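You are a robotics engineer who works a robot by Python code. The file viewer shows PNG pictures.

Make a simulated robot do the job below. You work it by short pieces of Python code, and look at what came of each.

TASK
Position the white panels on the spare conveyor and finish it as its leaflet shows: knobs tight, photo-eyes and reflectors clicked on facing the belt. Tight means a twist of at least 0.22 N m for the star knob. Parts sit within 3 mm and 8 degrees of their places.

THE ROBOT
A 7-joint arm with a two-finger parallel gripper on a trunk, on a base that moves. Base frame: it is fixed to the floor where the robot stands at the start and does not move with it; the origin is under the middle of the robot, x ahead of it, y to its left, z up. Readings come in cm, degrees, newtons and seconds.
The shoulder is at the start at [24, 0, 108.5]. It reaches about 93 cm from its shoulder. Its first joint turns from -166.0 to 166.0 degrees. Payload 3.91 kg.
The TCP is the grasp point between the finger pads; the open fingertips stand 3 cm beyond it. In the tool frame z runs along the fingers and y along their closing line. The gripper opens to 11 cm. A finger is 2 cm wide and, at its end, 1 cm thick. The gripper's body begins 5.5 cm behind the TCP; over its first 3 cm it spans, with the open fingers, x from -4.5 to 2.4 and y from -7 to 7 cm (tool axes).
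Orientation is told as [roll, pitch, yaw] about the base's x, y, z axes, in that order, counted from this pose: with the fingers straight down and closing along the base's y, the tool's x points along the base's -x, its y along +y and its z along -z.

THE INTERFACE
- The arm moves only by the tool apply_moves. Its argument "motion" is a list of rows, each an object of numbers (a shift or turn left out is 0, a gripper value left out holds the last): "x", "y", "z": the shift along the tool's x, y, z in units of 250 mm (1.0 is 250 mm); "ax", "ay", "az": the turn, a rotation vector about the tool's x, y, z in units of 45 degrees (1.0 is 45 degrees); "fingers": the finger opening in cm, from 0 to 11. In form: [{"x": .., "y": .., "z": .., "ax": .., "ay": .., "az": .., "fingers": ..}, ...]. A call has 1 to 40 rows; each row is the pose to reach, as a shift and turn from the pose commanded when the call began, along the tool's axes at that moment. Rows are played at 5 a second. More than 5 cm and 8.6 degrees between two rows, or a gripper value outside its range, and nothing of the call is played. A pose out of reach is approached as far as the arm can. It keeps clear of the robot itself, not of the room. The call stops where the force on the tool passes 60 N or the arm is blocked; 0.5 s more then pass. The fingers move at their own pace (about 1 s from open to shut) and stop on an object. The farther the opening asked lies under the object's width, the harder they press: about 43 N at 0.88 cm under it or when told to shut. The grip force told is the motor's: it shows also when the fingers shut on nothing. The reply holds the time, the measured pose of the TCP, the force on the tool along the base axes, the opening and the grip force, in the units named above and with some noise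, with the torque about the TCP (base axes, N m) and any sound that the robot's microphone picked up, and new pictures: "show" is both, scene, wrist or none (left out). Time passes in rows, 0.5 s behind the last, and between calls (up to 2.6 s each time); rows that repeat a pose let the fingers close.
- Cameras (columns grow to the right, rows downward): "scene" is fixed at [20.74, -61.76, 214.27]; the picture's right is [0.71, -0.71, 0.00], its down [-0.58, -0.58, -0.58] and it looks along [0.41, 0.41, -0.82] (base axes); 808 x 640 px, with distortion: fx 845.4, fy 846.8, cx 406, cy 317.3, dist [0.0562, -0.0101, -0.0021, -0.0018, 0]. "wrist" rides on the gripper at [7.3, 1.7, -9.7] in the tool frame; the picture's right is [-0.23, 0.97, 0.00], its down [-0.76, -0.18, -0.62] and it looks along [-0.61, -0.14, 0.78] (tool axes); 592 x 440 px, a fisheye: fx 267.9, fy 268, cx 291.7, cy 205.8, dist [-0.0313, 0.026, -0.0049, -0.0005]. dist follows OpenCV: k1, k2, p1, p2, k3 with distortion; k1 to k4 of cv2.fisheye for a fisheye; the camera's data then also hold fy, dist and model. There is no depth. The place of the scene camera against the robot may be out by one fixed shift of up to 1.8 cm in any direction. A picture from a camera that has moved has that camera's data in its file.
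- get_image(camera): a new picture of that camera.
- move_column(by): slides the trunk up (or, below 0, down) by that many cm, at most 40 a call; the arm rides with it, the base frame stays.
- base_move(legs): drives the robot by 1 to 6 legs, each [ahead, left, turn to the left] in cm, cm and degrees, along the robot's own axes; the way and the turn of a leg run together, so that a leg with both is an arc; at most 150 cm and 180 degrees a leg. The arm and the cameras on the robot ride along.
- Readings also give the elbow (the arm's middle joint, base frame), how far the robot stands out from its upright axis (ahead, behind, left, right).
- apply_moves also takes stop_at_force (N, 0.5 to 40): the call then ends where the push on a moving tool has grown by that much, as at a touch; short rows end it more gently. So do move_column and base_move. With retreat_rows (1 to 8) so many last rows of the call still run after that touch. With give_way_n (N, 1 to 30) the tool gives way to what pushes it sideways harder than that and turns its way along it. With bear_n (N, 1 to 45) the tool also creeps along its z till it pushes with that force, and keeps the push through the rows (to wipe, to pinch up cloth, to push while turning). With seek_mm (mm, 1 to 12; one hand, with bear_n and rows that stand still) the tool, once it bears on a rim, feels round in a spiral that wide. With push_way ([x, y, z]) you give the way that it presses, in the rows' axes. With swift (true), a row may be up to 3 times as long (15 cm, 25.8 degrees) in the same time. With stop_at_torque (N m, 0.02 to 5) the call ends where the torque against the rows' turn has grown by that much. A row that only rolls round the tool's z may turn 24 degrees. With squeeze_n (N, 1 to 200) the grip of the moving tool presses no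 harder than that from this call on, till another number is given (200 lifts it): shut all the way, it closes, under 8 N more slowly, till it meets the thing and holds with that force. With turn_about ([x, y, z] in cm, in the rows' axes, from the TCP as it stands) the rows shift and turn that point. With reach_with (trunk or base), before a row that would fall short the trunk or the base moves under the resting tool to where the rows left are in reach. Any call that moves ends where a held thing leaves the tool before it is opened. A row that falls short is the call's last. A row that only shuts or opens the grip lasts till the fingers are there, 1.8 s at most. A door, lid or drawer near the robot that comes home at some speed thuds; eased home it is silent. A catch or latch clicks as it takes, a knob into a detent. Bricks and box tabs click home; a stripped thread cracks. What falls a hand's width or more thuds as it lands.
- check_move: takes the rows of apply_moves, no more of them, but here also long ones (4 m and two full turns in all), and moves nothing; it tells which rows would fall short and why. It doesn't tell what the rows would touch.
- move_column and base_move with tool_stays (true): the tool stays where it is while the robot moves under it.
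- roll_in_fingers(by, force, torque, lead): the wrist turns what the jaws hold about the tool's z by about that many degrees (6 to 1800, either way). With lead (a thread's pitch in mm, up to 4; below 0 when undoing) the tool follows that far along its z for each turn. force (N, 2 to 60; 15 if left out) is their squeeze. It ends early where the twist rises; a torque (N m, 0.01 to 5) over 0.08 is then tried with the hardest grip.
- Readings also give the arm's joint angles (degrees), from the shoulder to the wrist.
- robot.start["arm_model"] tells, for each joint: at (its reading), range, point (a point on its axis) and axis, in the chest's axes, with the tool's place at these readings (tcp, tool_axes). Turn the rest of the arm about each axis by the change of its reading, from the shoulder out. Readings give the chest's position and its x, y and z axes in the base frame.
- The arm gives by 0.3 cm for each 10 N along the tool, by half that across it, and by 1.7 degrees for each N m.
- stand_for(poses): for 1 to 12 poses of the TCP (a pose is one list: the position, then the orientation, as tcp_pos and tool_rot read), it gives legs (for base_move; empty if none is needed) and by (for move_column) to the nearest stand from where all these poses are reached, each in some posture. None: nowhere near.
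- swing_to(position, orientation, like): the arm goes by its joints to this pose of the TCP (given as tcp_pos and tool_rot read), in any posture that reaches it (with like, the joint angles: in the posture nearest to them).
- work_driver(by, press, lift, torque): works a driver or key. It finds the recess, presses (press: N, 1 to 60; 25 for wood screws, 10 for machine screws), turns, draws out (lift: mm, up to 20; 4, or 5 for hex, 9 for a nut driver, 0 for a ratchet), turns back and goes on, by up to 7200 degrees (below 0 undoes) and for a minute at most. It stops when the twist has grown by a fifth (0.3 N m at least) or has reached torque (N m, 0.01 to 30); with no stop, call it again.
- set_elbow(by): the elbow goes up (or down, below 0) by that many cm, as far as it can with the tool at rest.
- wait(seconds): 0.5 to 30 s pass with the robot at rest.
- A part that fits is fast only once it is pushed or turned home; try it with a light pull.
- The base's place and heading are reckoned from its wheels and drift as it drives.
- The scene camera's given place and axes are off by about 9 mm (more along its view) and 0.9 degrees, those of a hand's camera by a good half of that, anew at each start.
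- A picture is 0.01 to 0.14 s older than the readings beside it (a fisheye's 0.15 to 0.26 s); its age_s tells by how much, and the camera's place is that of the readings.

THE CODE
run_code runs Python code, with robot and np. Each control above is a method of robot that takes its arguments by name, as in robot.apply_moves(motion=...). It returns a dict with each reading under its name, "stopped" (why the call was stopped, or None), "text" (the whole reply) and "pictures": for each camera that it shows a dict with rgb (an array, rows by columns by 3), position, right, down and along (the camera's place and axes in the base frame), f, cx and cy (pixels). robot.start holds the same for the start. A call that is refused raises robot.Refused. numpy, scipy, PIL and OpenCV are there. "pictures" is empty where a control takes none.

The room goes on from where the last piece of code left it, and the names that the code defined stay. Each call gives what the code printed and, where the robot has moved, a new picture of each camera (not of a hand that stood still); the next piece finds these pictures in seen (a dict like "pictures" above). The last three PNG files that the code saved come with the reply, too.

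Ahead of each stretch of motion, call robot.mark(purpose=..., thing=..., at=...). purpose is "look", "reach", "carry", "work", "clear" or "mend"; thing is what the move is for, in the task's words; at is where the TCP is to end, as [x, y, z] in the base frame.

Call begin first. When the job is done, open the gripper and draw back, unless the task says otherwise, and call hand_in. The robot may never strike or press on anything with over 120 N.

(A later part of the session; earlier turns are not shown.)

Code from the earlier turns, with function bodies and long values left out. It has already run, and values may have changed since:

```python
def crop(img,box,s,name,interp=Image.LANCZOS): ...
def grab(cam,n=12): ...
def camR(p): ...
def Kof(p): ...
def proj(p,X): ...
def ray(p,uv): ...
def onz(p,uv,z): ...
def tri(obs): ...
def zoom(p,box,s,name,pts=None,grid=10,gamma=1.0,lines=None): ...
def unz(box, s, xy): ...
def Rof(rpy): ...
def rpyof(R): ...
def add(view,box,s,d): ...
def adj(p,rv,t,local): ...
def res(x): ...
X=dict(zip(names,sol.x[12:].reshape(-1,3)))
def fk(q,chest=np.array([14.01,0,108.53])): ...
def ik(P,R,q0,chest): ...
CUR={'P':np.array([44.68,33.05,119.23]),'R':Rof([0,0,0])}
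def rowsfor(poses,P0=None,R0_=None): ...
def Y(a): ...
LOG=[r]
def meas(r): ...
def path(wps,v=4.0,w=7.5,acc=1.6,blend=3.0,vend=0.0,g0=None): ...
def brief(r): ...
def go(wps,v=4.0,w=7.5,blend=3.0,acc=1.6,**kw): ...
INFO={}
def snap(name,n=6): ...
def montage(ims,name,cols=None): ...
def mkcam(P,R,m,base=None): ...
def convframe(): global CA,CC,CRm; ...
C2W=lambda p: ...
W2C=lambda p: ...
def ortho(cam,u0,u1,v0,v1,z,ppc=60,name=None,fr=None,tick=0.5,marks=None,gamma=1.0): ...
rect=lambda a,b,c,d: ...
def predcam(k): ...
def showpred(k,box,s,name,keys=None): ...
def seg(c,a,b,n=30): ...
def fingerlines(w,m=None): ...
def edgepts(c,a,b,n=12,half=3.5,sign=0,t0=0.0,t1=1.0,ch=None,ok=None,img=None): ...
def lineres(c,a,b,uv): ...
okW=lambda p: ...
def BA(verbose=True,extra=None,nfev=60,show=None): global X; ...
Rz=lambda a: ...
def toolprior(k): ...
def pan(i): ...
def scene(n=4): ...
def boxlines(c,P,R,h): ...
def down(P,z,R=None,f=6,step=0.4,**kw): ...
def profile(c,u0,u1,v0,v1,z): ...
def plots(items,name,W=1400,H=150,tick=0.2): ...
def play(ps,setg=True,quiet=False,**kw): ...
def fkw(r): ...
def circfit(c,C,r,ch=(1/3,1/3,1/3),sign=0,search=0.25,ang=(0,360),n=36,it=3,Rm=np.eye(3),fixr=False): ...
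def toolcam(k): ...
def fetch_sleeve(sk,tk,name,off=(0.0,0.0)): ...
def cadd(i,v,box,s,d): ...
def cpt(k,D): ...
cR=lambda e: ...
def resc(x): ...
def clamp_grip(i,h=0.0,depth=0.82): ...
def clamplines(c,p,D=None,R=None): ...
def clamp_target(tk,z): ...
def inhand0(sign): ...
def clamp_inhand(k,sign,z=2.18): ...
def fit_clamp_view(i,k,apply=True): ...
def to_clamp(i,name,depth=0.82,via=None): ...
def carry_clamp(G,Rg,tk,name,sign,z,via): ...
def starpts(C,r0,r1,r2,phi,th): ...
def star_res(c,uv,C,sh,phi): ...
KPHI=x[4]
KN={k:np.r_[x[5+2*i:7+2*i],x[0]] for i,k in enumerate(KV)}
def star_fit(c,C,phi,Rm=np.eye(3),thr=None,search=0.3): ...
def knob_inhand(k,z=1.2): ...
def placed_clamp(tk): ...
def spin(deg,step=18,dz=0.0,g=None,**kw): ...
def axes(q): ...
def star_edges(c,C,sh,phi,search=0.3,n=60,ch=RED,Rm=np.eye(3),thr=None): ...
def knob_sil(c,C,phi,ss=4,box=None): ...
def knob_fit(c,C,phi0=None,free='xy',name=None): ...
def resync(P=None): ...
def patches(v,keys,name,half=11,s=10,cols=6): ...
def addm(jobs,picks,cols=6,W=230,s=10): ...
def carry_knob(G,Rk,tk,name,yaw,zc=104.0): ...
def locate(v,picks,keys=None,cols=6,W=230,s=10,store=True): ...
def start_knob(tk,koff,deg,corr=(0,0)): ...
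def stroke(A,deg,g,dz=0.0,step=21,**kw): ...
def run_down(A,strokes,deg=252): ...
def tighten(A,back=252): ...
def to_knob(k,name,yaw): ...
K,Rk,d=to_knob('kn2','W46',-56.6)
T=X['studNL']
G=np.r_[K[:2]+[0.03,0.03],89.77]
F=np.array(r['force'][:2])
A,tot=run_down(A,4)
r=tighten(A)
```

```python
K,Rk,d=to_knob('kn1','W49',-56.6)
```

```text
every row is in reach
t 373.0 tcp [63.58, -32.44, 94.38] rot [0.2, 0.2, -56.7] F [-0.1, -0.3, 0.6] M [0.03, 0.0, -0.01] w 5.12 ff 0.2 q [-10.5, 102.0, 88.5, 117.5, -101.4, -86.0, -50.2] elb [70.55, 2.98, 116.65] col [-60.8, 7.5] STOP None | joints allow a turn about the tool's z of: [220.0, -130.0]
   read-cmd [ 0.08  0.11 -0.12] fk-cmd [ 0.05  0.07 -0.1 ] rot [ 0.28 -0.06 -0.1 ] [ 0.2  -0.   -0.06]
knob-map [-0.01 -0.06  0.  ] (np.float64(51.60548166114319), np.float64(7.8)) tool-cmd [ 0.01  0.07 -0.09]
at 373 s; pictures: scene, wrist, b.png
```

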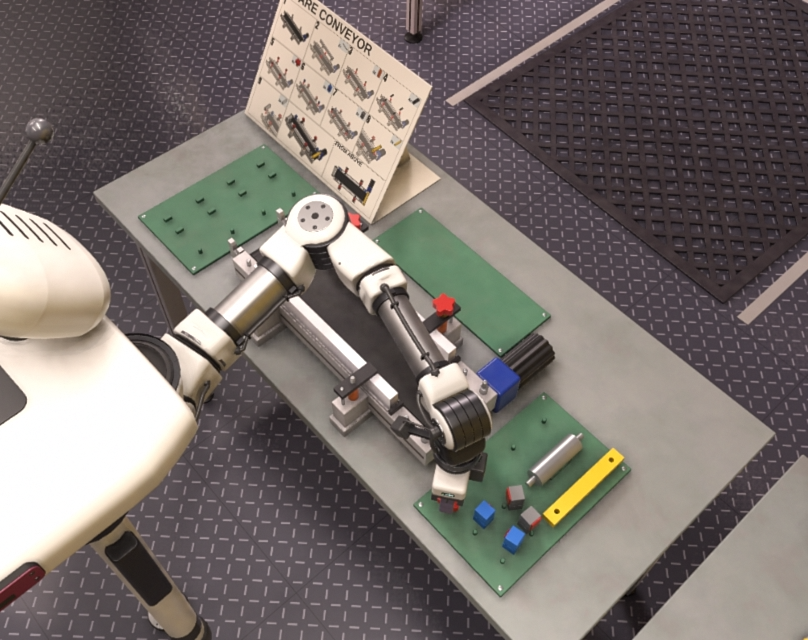

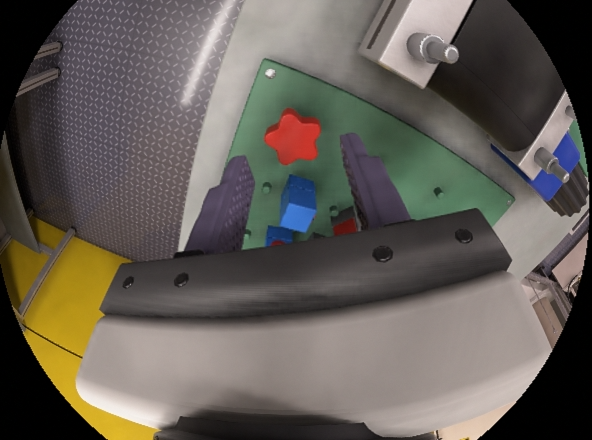

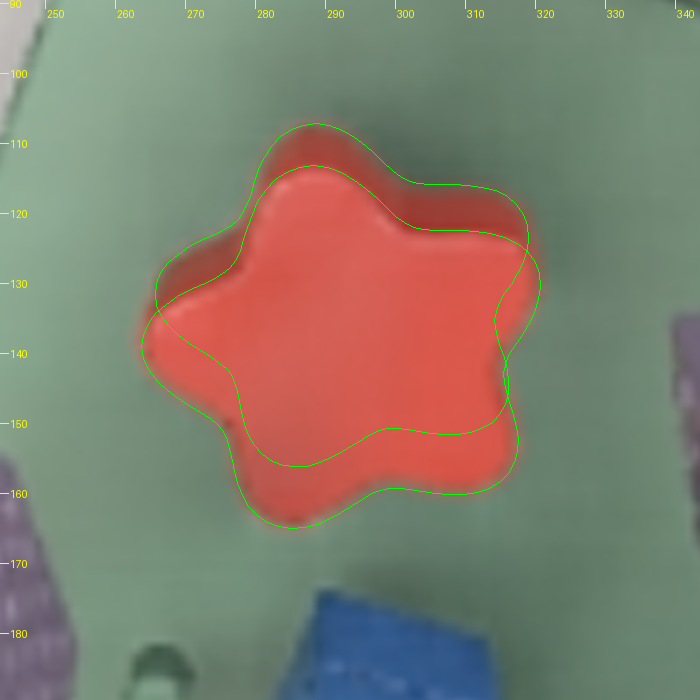

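```python
G=np.r_[K[:2]+[-0.04,-0.08],89.8]
o=carry_knob(G,Rk,'studNR','W50',15.4,zc=103.6)
```

```text
t 374.5 tcp [63.56, -32.57, 89.84] rot [0.2, 0.3, -56.6] F [-0.3, 0.1, 0.0] M [0.03, -0.01, -0.03] w 5.05 ff 0.0 q [-9.7, 99.5, 94.0, 117.9, -96.7, -82.4, -50.9] elb [70.86, 2.3, 114.76] col [-60.8, 7.5] STOP None | joints allow a turn about the tool's z of: [220.0, -120.0]
   read-cmd [0.1  0.06 0.04] fk-cmd [ 0.17  0.08 -0.03] rot [ 0.36 -0.   -0.  ] [ 0.34  0.01 -0.01]
t 375.3 tcp [63.55, -32.56, 89.84] rot [0.2, 0.3, -56.6] F [0.0, 0.6, -0.8] M [0.02, -0.01, 0.0] w 3.63 ff 42.7 q [-9.7, 99.5, 94.0, 117.9, -96.7, -82.4, -50.9] elb [70.86, 2.3, 114.76] col [-60.8, 7.5] STOP None | mean force: [0.17, -0.03, 0.04] | joints allow a turn about the tool's z of: [220.0, -120.0]
   read-cmd [0.09 0.07 0.04] fk-cmd [ 0.17  0.08 -0.03] rot [ 0.36 -0.   -0.  ] [ 0.34  0.01 -0.01]
every row is in reach
t 378.5 tcp [63.86, -10.05, 102.81] rot [0.1, -0.3, 15.2] F [-0.5, 0.5, -0.9] M [-0.01, -0.02, 0.0] w 3.63 ff 42.9 q [-53.9, 106.7, 69.6, 136.6, -115.8, -91.3, -101.4] elb [58.01, 25.43, 120.9] col [-60.8, 7.5] STOP None | joints allow a turn about the tool's z of: [280.0, -80.0]
   read-cmd [-0.17  0.05  0.11] fk-cmd [-0.08  0.06 -0.02] rot [ 0.18 -0.26 -0.2 ] [ 0.13 -0.3  -0.11]
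in hand (array([-0.07, -0.03,  1.2 ]), np.float64(71.65032699488472), np.float64(32.0)) tool [ 63.94 -10.06 102.72] cmd [ 64.03 -10.1  102.7 ] stud [ 64.03 -10.1   97.68]
at 379 s; pictures: scene, wrist, a.png, b.png
```

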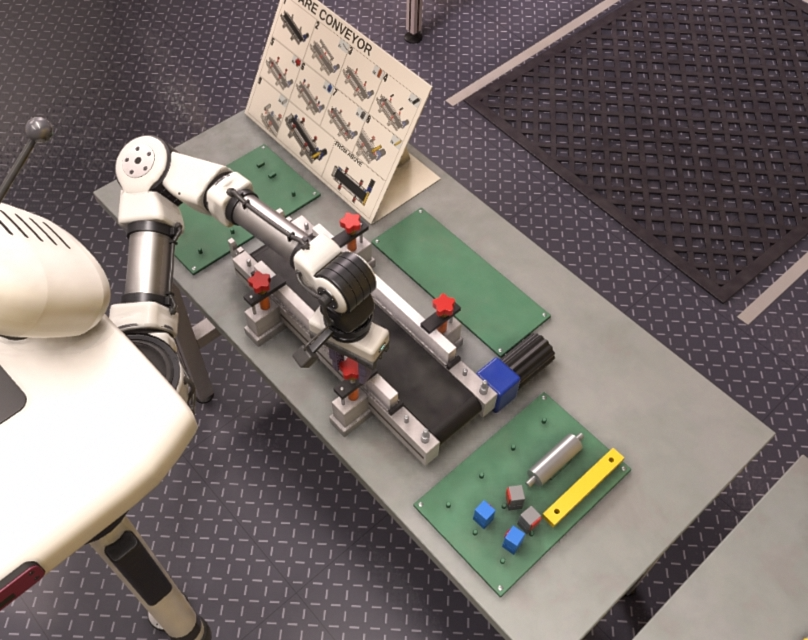

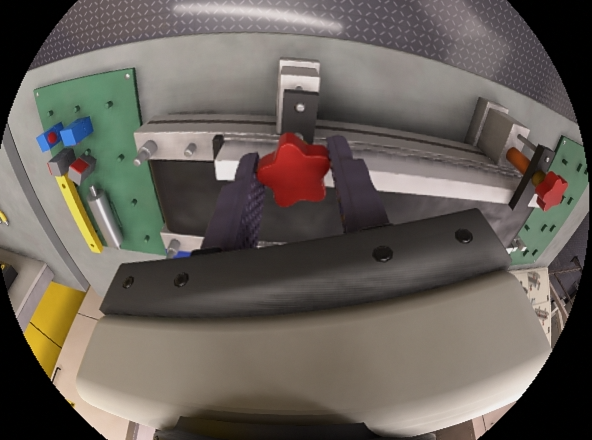

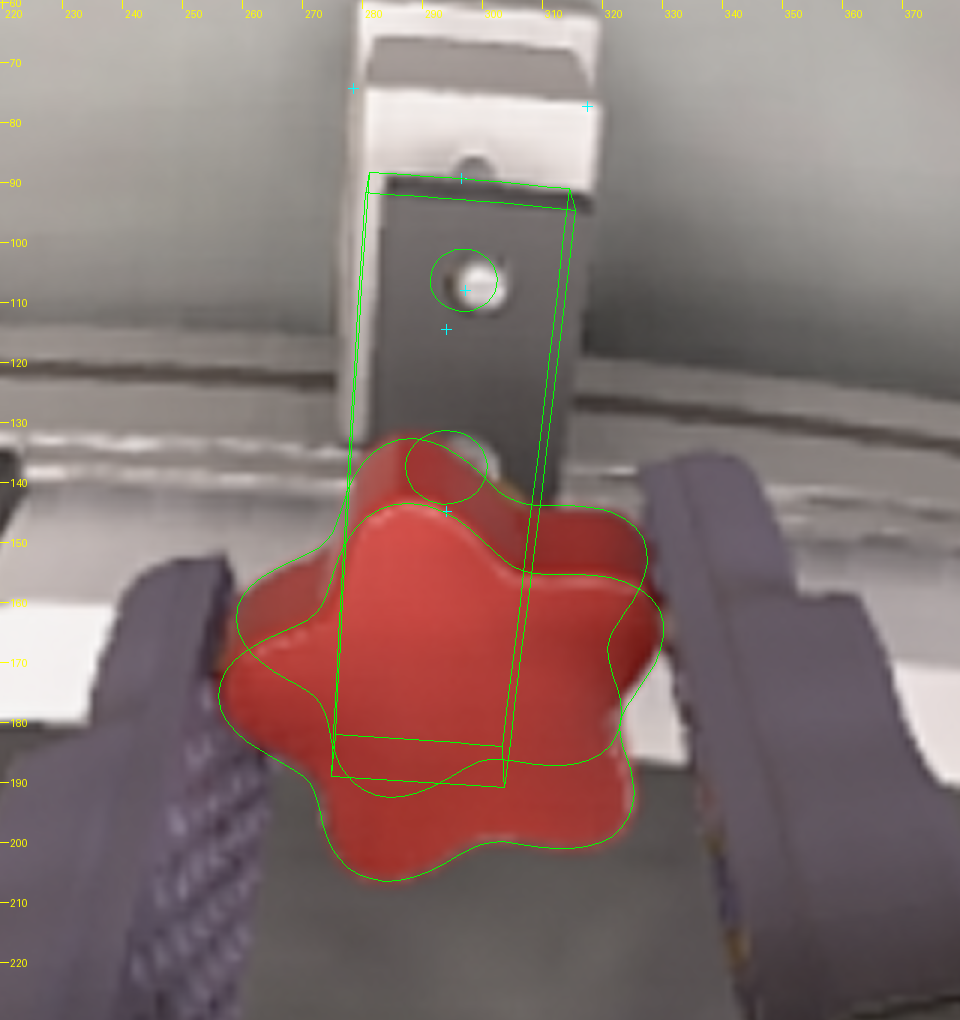

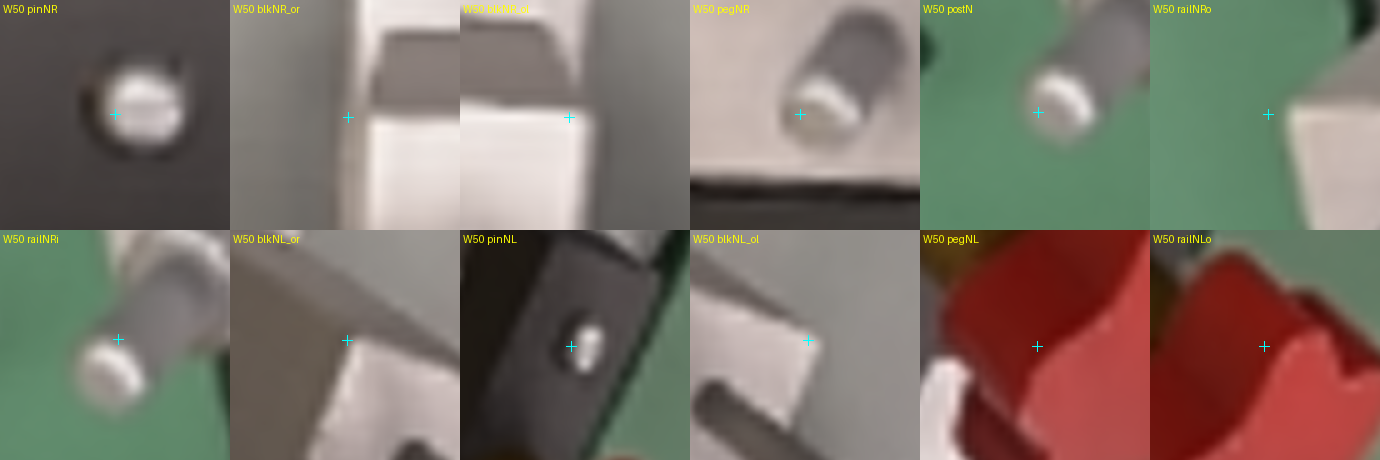

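```python
import inspect
print(CUR)
res=locate('W50',dict(pinNR=(143,110),blkNR_or=(369,116),blkNR_ol=(588,108),pegNR=(820,114),postN=(1060,107),railNRo=(1287,103),blkNL_or=(356,337),pinNL=(587,349),blkNL_ol=(823,340)))
print(res)
print(X['studNR'])
```

```text
{'P': array([ 64.03, -10.1 , 102.7 ]), 'R': array([[-0.96, -0.27,  0.  ],
       [-0.27,  0.96,  0.  ],
       [-0.  ,  0.  , -1.  ]]), 'g': 2.5}
located [ 63.96 -10.21 102.75] [-0.05 -0.32 15.17] shift [-0.12 -0.02 -0.05  0.02 -0.15  0.03] rms px 0.33038347657055656
(array([ 63.96, -10.21, 102.75]), array([[-0.97, -0.26,  0.01],
       [-0.26,  0.97,  0.  ],
       [-0.01, -0.  , -1.  ]]))
[ 64.03 -10.1   97.68]
at 379 s; pictures: none, as the robot has not moved
```

```python
A,r=start_knob('studNR',np.array([-0.06,0,0]),216,(0.0,0.11))
print(A,r['force'],r['torque'] if 'torque' in r else None, r['stopped'])
```

```text
t 380.3 tcp [64.07, -10.01, 101.68] rot [-0.1, -0.1, 15.2] F [0.0, -1.8, -1.0] M [-0.02, 0.03, -0.01] w 3.63 ff 43.0 q [-53.9, 105.9, 71.2, 137.1, -114.3, -90.6, -101.4] elb [58.45, 25.65, 120.44] col [-60.9, 7.3] STOP stopped in row 6: the force on the tool changed by as much as was asked; the commanded pose now lies on the row's line, as far along as the tool got | joints allow a turn about the tool's z of: [280.0, -80.0] | stopped in row 6: the force on the tool changed by as much as was asked; the commanded pose now lies on the row's line, as far along as the tool got
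   read-cmd [ 0.04 -0.02  0.02] fk-cmd [ 0.06  0.01 -0.01] rot [-0.07 -0.12 -0.2 ] [ 0.01 -0.13 -0.1 ]
touch z 101.66567379048534
Traceback (most recent call last):
  File "code82", line 1, in <module>
    A,r=start_knob('studNR',np.array([-0.06,0,0]),216,(0.0,0.11))
        ~~~~~~~~~~^^^^^^^^^^^^^^^^^^^^^^^^^^^^^^^^^^^^^^^^^^^^^^^
  File "code73", line 4, in start_knob
    z=(meas(r)[0][2]+fkw(r)[0][2])/2; print('touch z',z); assert z<101.5,'not over the stud'
                                                                 ^^^^^^^
AssertionError: not over the stud
at 380 s; pictures: scene, wrist
```

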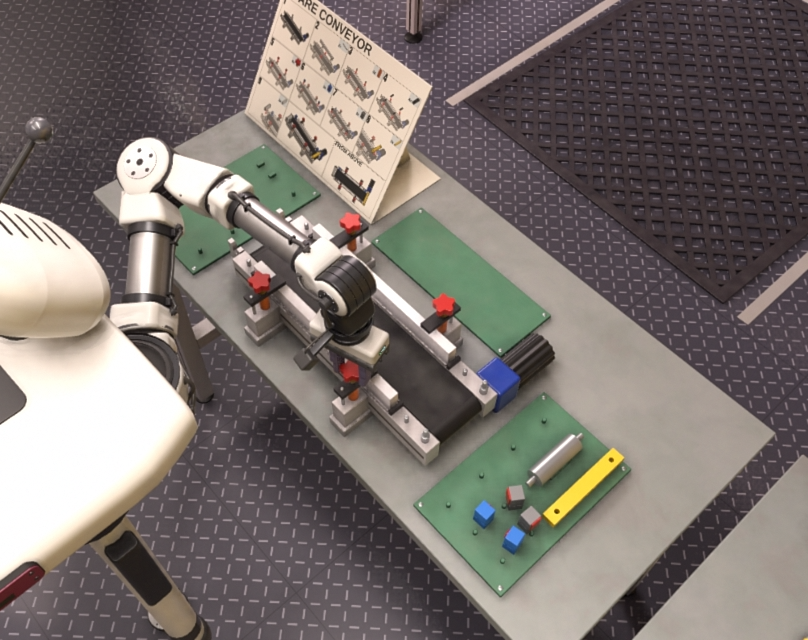

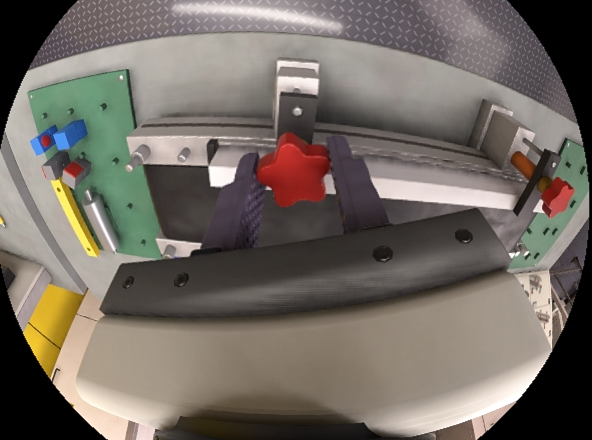

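```python
for r_ in LOG[-40:]:
    if r_['stopped'] and 'force' in r_['stopped']:
        print(r_['time'] if 'time' in r_ else None, r_['tcp_pos'], r_['force'], r_['stopped'][:30])
print(LOG[-1].keys())
print(LOG[-2]['force'],LOG[-2]['tcp_pos'])
snap('W51')
ks=['pinNR','blkNR_or','blkNR_ol','pegNR','postN','railNRo','blkNL_or','pinNL','blkNL_ol']
ims=patches('W51',ks,None); montage(ims,'m.png',6)
```

```text
246.8 [85.18, 13.1, 101.34] [-3.1, 2.3, 0.2] stopped in row 6: the force on
312.1 [65.08, 13.89, 101.31] [0.1, -0.8, 0.7] stopped in row 8: the force on
380.3 [64.07, -10.01, 101.68] [0.0, -1.8, -1.0] stopped in row 6: the force on
dict_keys(['stopped', 'text', 'time', 'tcp_pos', 'tool_rot', 'force', 'moment', 'grip_width', 'finger_force', 'joint angles', 'elbow', "joints allow a turn about the tool's z of", 'trunk travel left (down, up)', 'robot x, y, heading', 'stands out', 'chest position', 'chest axes', 'stopped in row 6', 'pictures'])
[-0.5, 0.5, -0.9] [63.86, -10.05, 102.81]
at 380 s; pictures: m.png
```

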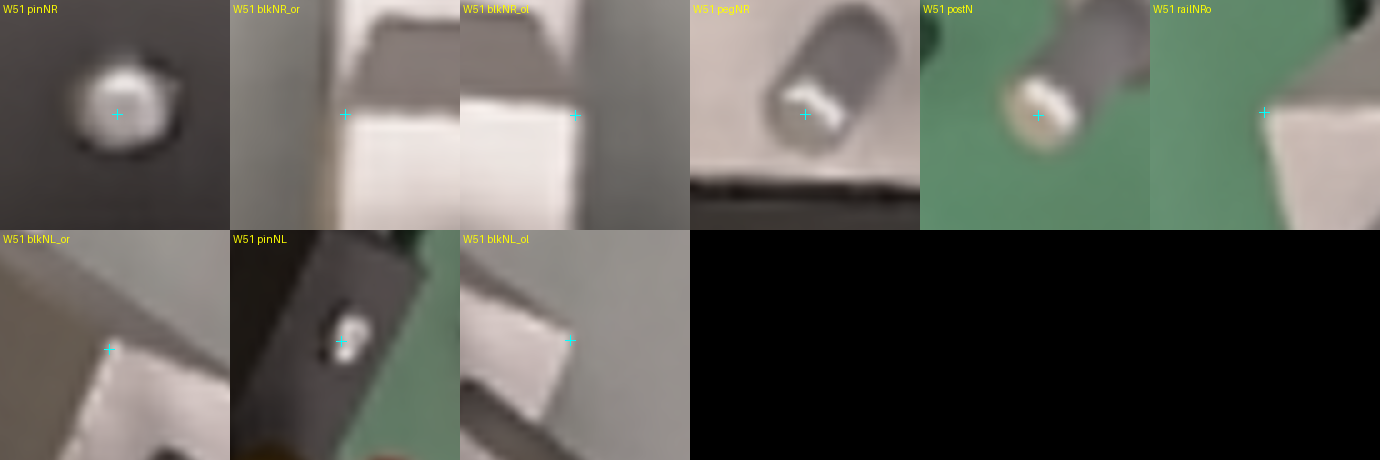

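```python
print(toolprior('W51'))
res=locate('W51',dict(pinNR=(124,110),blkNR_or=(346,114),blkNR_ol=(580,105),pegNR=(806,117),postN=(1043,115),railNRo=(1263,106),blkNL_or=(115,340),pinNL=(351,339),blkNL_ol=(573,336)))
print(res[0]+res[1]@np.array([-0.07,-0.02,0]))
for v in ['W50','W51']:
    c=toolcam(v); c['up']=-1
    print(v)
    try: print(knob_fit(c,np.array([-0.07,-0.02,1.0]),name=v+'k.png'))
    except Exception as e: print(e)
for i,r_ in enumerate(LOG):
    if r_['time']>240: print(i,r_['time'],r_['tcp_pos'],r_['force'],r_['grip_width'],(r_['stopped'] or '')[:30])
```

```text
(array([ 64.02,  -9.98, 101.7 ]), array([[-0.96, -0.26,  0.  ],
       [-0.26,  0.96, -0.  ],
       [-0.  , -0.  , -1.  ]]))
located [ 64.06 -10.01 101.67] [-0.07 -0.15 15.17] shift [ 0.01 -0.02 -0.06  0.04 -0.03 -0.03] rms px 0.31365385908560134
[ 64.13 -10.01 101.67]
W50
(array([0.05, 0.  , 1.  ]), np.float64(71.68599724639547), np.float64(21.5))
W51
(array([ 0.06, -0.  ,  1.  ]), np.float64(71.97043256259863), np.float64(22.3))
75 240.4 [78.62, -33.32, 89.79] [-0.1, 0.2, -0.2] 3.65 
76 244.7 [84.79, 13.02, 102.73] [-0.3, 0.3, 0.8] 3.65 
77 245.2 [85.16, 13.16, 102.31] [1.3, 0.6, -1.6] 3.65 
78 246.8 [85.18, 13.1, 101.34] [-3.1, 2.3, 0.2] 3.65 stopped in row 6: the force on
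79 249.7 [84.86, 12.95, 101.16] [-3.7, 2.1, 4.4] 3.65 
80 253.4 [85.03, 12.92, 101.12] [0.2, -0.5, 0.3] 4.56 
81 256.8 [84.99, 13.02, 101.03] [2.7, 0.7, 3.2] 3.7 
82 260.6 [84.97, 13.04, 100.97] [-0.4, -0.4, 0.1] 4.57 
83 263.9 [85.06, 13.07, 100.89] [0.9, -0.4, 2.6] 3.69 
84 266.9 [85.02, 13.08, 100.93] [-0.2, -0.6, 0.8] 4.59 
85 270.4 [85.06, 13.07, 100.88] [1.1, 3.2, 3.7] 3.68 
86 274.2 [85.08, 13.08, 100.85] [-0.2, 0.5, -0.2] 4.59 
87 277.5 [85.01, 12.96, 100.75] [3.6, 2.4, 2.3] 3.67 
88 281.2 [85.13, 12.95, 100.73] [0.3, -0.2, -0.5] 4.6 
89 299.1 [85.0, 13.07, 100.73] [0.6, -0.7, 0.3] 5.74 the twist at the wrist rose to
90 303.2 [71.01, -32.98, 94.62] [-0.5, 0.2, 0.3] 5.11 
91 304.7 [70.98, -32.96, 89.81] [0.1, 0.0, -0.1] 4.99 
92 305.5 [70.98, -32.96, 89.82] [0.6, 0.2, 0.6] 3.66 
93 309.9 [64.95, 13.79, 102.53] [-1.0, -0.7, -0.9] 3.66 
94 312.1 [65.08, 13.89, 101.31] [0.1, -0.8, 0.7] 3.66 stopped in row 8: the force on
95 315.0 [65.08, 13.84, 101.24] [0.7, -0.1, 3.6] 3.66 
96 318.3 [65.09, 13.85, 101.12] [-0.5, -0.5, -0.6] 4.57 
97 321.8 [65.07, 13.85, 100.94] [1.0, -0.2, -0.6] 3.7 
98 324.9 [65.03, 13.9, 101.02] [-0.1, -0.5, 0.4] 4.61 
99 328.1 [65.16, 13.83, 101.0] [-1.6, -0.6, 3.2] 3.7 
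100 331.2 [65.04, 13.87, 100.96] [0.2, 0.5, 1.1] 4.6 
101 334.7 [65.01, 14.02, 100.92] [0.8, 0.2, 1.5] 3.67 
102 337.9 [65.01, 13.91, 100.8] [0.4, -0.2, 0.3] 4.6 
103 341.5 [65.08, 13.83, 100.73] [-0.9, 0.6, 0.2] 3.69 
104 344.8 [65.13, 13.88, 100.67] [-0.8, -0.1, -0.3] 4.6 
105 369.2 [65.15, 13.87, 100.63] [-0.4, -0.4, 0.5] 5.74 the twist at the wrist rose to
106 373.0 [63.58, -32.44, 94.38] [-0.1, -0.3, 0.6] 5.12 
107 374.5 [63.56, -32.57, 89.84] [-0.3, 0.1, 0.0] 5.05 
108 375.3 [63.55, -32.56, 89.84] [0.0, 0.6, -0.8] 3.63 
109 378.5 [63.86, -10.05, 102.81] [-0.5, 0.5, -0.9] 3.63 
110 380.3 [64.07, -10.01, 101.68] [0.0, -1.8, -1.0] 3.63 stopped in row 6: the force on
at 380 s; pictures: W50k.png, W51k.png
```

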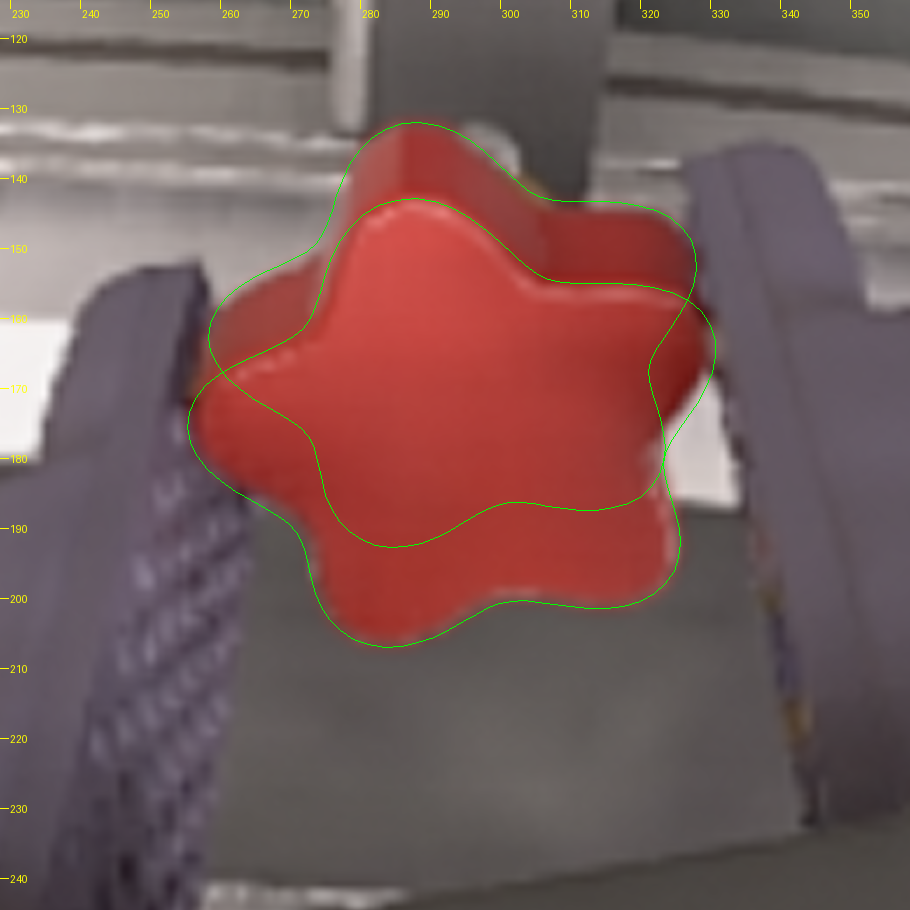

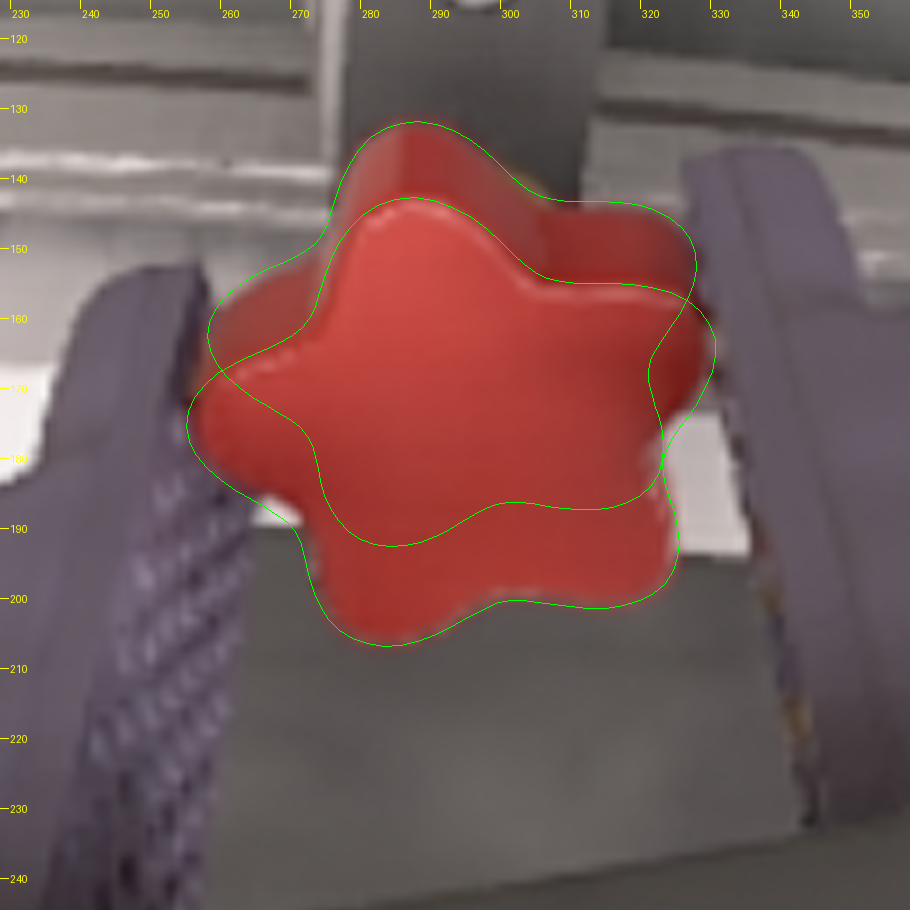

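```python
A,r=start_knob('studNR',np.array([-0.06,0,0]),216,(-0.06,-0.08))
print(A,r['force'],r['stopped'])
```

```text
t 381.7 tcp [63.91, -10.01, 101.29] rot [0.0, -0.2, 15.6] F [0.4, -0.3, 1.3] M [-0.01, 0.02, -0.01] w 3.63 ff 42.6 q [-53.7, 105.8, 71.9, 137.4, -113.7, -90.2, -102.1] elb [58.41, 25.62, 120.25] col [-60.9, 7.3] STOP stopped in row 4: the force on the tool changed by as much as was asked; the commanded pose now lies on the row's line, as far along as the tool got | joints allow a turn about the tool's z of: [280.0, -80.0] | stopped in row 4: the force on the tool changed by as much as was asked; the commanded pose now lies on the row's line, as far along as the tool got
   read-cmd [-0.06  0.06  0.04] fk-cmd [ 0.08  0.02 -0.04] rot [ 0.05 -0.19  0.2 ] [ 0.09 -0.14  0.32]
touch z 101.25409330164302
t 384.5 tcp [64.08, -10.12, 101.06] rot [0.1, -0.3, 159.5] F [-5.4, 0.9, 2.6] M [0.05, -0.02, 0.03] w 3.63 ff 43.0 q [-42.8, 80.1, 61.6, 137.2, -104.9, -116.4, 105.0] elb [63.85, 21.82, 104.97] col [-60.9, 7.3] STOP None | joints allow a turn about the tool's z of: [60.0, -290.0]
   fk [ 64.1  -10.08 101.13] CUR [ 63.97 -10.07 101.1 ] [  0.    0.  159.4]
[ 64.03 -10.06 101.1 ] [-5.4, 0.9, 2.6] None
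at 385 s; pictures: scene, wrist
```

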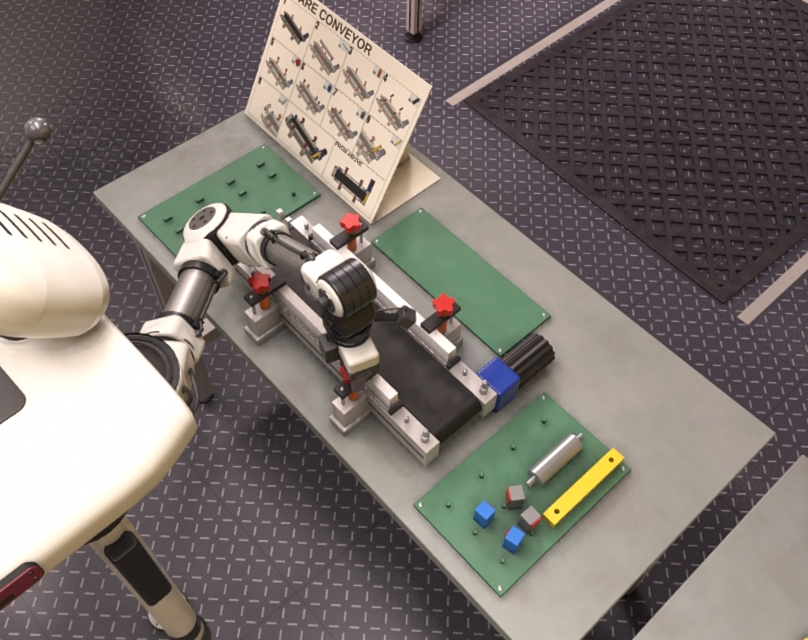

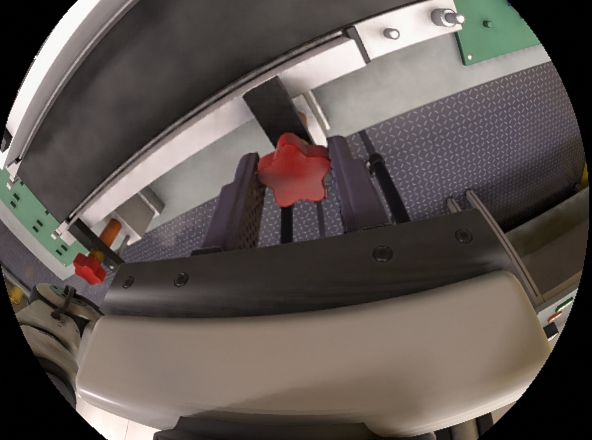

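```python
for i,r_ in enumerate(LOG):
    if i>=60: print(i,r_['time'],r_['tcp_pos'],r_['tool_rot'][2],r_['elbow'],r_['joint angles'],r_['chest position'])
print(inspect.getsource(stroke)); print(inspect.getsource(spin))
print(robot.start['arm_model'])
snap('W52')
zoom(scene(),(130,170,420,420),4,'z.png')
```

```text
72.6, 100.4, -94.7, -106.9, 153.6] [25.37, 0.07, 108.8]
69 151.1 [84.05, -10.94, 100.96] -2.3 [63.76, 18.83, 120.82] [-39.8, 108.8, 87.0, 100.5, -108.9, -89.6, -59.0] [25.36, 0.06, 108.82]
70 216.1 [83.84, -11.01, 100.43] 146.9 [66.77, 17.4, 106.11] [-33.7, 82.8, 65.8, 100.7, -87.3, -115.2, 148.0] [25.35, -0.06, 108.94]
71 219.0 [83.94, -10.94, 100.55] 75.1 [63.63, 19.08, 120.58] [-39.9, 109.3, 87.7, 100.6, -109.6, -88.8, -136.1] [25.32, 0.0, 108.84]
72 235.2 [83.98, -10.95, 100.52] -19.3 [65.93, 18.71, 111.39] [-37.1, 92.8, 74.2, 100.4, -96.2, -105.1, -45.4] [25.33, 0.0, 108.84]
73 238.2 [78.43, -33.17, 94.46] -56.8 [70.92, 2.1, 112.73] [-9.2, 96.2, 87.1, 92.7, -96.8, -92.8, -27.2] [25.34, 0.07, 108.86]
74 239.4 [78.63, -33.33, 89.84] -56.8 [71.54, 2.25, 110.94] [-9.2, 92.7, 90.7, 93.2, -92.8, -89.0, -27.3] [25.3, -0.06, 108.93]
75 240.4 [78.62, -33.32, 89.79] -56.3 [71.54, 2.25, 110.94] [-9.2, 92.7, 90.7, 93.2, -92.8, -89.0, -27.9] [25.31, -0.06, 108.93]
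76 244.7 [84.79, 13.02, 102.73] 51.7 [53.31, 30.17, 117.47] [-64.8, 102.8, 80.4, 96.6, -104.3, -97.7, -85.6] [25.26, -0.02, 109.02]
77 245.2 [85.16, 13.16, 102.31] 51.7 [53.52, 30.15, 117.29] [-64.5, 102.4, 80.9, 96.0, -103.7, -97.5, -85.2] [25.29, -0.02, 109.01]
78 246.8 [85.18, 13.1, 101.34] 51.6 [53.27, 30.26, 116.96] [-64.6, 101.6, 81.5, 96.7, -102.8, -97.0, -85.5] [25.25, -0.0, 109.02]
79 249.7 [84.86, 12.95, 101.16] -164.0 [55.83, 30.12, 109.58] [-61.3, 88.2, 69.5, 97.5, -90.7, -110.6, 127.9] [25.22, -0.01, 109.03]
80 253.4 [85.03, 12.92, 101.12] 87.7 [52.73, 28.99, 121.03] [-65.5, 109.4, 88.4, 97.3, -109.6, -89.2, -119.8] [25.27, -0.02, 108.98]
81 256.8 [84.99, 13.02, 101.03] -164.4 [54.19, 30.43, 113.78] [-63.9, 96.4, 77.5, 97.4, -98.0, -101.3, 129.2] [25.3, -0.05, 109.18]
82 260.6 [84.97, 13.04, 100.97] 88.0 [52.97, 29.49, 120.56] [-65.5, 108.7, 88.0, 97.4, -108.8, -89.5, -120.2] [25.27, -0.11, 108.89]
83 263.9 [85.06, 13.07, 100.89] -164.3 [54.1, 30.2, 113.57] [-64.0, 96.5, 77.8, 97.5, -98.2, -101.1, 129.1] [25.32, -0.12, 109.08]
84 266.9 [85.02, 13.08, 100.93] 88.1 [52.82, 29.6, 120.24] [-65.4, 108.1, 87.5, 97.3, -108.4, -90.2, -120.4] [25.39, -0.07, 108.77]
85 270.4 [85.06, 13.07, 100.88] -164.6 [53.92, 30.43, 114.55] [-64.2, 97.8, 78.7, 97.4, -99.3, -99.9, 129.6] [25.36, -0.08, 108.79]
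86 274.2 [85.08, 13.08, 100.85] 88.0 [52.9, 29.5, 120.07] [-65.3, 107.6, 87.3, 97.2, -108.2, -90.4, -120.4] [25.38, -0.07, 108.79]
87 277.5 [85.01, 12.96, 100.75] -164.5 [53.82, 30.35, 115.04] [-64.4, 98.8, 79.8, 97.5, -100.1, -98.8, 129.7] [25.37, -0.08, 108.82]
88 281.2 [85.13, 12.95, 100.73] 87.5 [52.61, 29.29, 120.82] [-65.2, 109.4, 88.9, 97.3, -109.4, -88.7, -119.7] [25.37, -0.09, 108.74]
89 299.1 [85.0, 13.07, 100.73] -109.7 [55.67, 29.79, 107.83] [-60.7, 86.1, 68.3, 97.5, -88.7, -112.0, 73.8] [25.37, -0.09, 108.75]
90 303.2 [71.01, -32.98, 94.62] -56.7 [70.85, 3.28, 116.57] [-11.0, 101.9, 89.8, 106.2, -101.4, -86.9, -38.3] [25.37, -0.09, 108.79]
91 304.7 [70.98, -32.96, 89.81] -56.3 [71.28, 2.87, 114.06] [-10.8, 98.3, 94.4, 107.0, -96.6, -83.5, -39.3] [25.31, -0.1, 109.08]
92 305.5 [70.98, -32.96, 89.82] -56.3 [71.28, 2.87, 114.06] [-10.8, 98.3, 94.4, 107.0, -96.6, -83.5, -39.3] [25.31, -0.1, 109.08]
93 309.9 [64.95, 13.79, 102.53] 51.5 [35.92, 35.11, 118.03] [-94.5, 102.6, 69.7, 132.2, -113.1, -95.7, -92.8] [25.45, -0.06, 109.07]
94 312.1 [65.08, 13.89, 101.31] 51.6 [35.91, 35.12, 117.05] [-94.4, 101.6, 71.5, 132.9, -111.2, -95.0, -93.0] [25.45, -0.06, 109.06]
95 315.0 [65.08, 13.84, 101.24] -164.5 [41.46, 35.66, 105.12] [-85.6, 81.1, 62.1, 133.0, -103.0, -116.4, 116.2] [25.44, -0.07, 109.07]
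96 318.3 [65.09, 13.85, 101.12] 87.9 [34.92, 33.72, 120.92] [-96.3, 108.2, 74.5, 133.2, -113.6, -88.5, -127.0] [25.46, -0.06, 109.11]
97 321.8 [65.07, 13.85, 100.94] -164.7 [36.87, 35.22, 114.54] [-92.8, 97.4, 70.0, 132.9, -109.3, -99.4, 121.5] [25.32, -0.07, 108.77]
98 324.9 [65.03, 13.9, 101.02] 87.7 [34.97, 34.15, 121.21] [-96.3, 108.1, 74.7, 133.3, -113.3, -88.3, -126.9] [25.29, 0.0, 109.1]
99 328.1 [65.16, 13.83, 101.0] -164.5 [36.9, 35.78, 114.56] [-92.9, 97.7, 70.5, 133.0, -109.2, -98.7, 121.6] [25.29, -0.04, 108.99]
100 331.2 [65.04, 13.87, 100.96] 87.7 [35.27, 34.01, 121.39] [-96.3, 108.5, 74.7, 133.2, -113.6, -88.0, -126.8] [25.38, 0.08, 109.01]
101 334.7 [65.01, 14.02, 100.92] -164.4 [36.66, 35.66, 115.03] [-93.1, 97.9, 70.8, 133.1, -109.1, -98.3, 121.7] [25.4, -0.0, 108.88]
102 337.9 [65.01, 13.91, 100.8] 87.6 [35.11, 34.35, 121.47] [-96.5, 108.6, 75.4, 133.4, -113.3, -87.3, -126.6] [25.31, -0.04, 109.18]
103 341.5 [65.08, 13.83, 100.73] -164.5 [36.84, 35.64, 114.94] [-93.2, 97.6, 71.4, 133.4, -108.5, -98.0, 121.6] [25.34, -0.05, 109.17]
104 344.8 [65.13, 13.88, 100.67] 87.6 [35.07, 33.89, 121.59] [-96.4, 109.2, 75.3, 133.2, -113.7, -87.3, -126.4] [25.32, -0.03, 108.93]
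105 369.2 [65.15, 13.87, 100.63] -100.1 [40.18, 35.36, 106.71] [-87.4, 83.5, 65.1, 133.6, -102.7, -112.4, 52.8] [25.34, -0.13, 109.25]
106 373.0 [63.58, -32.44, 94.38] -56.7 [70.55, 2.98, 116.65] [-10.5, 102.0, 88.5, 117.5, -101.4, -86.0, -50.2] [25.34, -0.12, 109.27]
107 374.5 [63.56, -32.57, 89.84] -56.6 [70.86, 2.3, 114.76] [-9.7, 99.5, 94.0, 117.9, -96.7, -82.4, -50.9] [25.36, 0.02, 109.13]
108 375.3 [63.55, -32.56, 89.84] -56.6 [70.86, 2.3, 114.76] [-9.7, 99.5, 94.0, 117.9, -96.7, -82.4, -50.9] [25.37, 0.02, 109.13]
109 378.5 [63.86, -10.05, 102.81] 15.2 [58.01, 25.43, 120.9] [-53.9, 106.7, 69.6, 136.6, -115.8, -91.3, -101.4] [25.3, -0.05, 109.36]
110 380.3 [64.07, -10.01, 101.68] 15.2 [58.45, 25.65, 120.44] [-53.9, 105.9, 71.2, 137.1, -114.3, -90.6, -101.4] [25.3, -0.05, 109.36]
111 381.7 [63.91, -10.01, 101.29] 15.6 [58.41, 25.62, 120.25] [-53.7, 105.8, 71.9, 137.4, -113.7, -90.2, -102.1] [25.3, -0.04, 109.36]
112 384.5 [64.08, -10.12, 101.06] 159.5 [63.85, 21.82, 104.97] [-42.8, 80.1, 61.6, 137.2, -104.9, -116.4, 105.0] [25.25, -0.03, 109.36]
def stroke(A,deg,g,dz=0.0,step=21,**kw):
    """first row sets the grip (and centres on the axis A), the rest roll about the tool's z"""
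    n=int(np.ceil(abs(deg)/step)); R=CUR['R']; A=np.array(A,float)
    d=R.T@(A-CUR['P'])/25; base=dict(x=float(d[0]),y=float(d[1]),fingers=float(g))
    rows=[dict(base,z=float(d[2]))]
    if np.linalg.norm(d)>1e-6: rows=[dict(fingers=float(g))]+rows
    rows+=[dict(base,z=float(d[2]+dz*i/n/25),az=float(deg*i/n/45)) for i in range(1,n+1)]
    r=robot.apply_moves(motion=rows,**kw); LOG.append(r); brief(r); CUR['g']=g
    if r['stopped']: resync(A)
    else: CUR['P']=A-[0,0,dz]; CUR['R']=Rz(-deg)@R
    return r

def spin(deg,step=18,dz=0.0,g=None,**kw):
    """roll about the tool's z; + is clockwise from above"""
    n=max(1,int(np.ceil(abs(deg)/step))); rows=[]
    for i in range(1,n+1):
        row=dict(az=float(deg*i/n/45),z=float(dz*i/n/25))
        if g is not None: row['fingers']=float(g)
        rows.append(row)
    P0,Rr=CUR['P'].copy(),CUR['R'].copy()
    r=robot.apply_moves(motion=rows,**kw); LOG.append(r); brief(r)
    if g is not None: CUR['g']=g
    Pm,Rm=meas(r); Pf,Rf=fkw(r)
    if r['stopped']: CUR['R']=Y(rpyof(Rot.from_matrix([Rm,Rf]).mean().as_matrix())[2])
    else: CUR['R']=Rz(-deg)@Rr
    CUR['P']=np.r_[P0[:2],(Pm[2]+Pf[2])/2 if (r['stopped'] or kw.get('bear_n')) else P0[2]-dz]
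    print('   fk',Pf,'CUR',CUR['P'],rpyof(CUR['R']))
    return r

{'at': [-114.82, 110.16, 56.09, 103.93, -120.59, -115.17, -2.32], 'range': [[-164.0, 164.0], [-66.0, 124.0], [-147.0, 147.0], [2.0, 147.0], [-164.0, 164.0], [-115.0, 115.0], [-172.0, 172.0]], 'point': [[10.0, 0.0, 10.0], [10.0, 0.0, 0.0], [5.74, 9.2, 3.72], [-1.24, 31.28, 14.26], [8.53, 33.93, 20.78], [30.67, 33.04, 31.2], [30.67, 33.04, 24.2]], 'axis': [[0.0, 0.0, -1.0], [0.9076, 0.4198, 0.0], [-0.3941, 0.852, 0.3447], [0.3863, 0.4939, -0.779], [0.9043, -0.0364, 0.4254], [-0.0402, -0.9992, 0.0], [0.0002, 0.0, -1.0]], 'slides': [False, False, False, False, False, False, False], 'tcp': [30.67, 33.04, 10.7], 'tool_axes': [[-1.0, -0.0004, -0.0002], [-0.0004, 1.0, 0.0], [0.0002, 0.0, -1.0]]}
at 385 s; pictures: z.png
```

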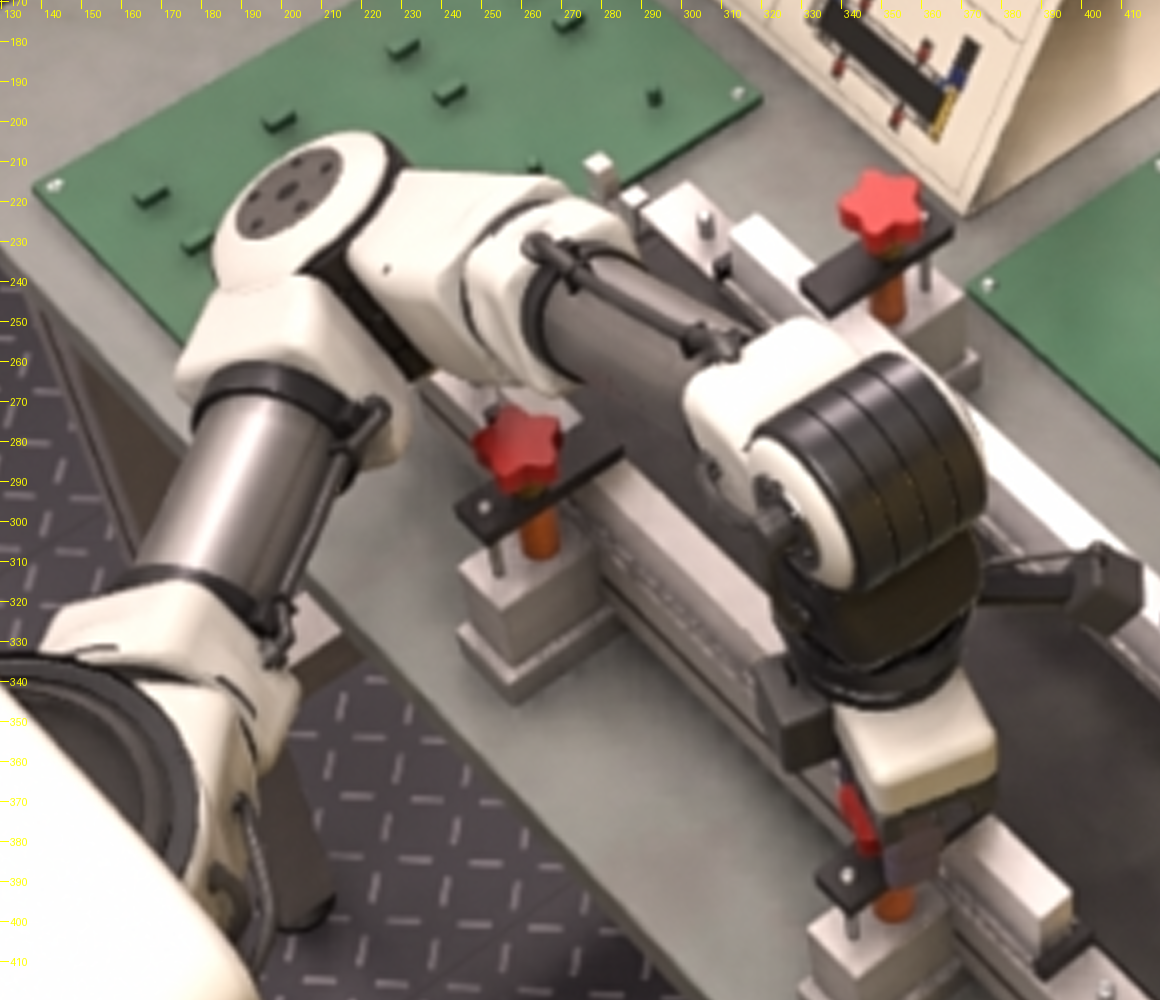

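```python
A[:2]+=0.012*np.array(r['force'][:2])*np.array([0.4,1]); print(A)
A,tot=run_down(A,4); print(A,tot)
```

```text
[ 64.   -10.05 101.1 ]
t 388.6 tcp [64.09, -10.07, 101.03] rot [-0.1, 0.0, 51.7] F [0.2, 0.5, -0.4] M [-0.01, 0.02, -0.03] w 4.57 ff 0.0 q [-55.0, 109.8, 73.4, 137.4, -115.3, -86.1, -136.1] elb [57.55, 25.69, 122.3] col [-60.9, 7.3] STOP None | joints allow a turn about the tool's z of: [310.0, -40.0]
t 392.1 tcp [63.87, -9.97, 101.01] rot [-0.1, -0.1, 159.4] F [-1.0, 2.8, -0.2] M [0.0, 0.01, 0.03] w 3.73 ff 22.3 q [-50.3, 96.5, 69.2, 137.4, -110.0, -99.0, 110.6] elb [60.66, 25.39, 114.75] col [-60.9, 7.3] STOP None | joints allow a turn about the tool's z of: [60.0, -290.0]
t 395.4 tcp [64.02, -10.12, 100.82] rot [0.2, -0.2, 51.7] F [-0.6, 0.6, -0.3] M [-0.06, -0.01, 0.0] w 4.58 ff 0.2 q [-54.8, 109.9, 73.6, 137.1, -115.3, -86.3, -136.2] elb [57.47, 25.71, 122.54] col [-60.9, 7.3] STOP None | joints allow a turn about the tool's z of: [310.0, -40.0]
t 398.9 tcp [63.89, -10.04, 101.02] rot [0.2, 0.1, 159.3] F [0.5, 2.1, 2.9] M [0.01, 0.05, 0.04] w 3.7 ff 21.1 q [-50.5, 96.1, 69.4, 137.7, -109.6, -98.9, 110.8] elb [60.71, 25.16, 114.61] col [-60.9, 7.3] STOP None | joints allow a turn about the tool's z of: [60.0, -290.0]
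t 402.0 tcp [63.99, -9.91, 100.85] rot [0.3, 0.0, 51.7] F [-0.4, 0.2, 0.3] M [0.02, -0.01, 0.01] w 4.61 ff 0.1 q [-55.0, 109.6, 73.7, 137.5, -115.1, -86.2, -136.2] elb [57.53, 25.62, 122.45] col [-60.9, 7.3] STOP None | joints allow a turn about the tool's z of: [310.0, -40.0]
t 405.3 tcp [63.89, -10.03, 100.68] rot [0.1, 0.1, 159.5] F [-2.3, 2.9, -0.3] M [-0.04, 0.02, 0.07] w 3.7 ff 21.5 q [-50.7, 96.8, 69.6, 137.6, -109.9, -98.3, 110.8] elb [60.8, 25.35, 114.85] col [-60.9, 7.3] STOP None | joints allow a turn about the tool's z of: [60.0, -290.0]
t 408.6 tcp [63.88, -10.02, 100.72] rot [-0.2, -0.2, 51.5] F [-0.2, 0.3, -0.2] M [0.01, -0.03, 0.03] w 4.58 ff 0.1 q [-55.0, 109.6, 73.7, 137.8, -114.7, -86.0, -136.4] elb [57.33, 25.35, 122.21] col [-60.9, 7.3] STOP None | joints allow a turn about the tool's z of: [310.0, -40.0]
t 412.1 tcp [63.95, -10.14, 100.71] rot [0.0, 0.1, 159.4] F [1.1, -0.2, 0.8] M [0.0, 0.03, 0.01] w 3.68 ff 21.7 q [-50.6, 96.7, 70.0, 137.7, -109.4, -98.3, 110.7] elb [60.47, 25.09, 115.04] col [-60.9, 7.3] STOP None | joints allow a turn about the tool's z of: [60.0, -290.0]
[ 64.   -10.05 100.75] 1008
at 412 s; pictures: scene, wrist
```

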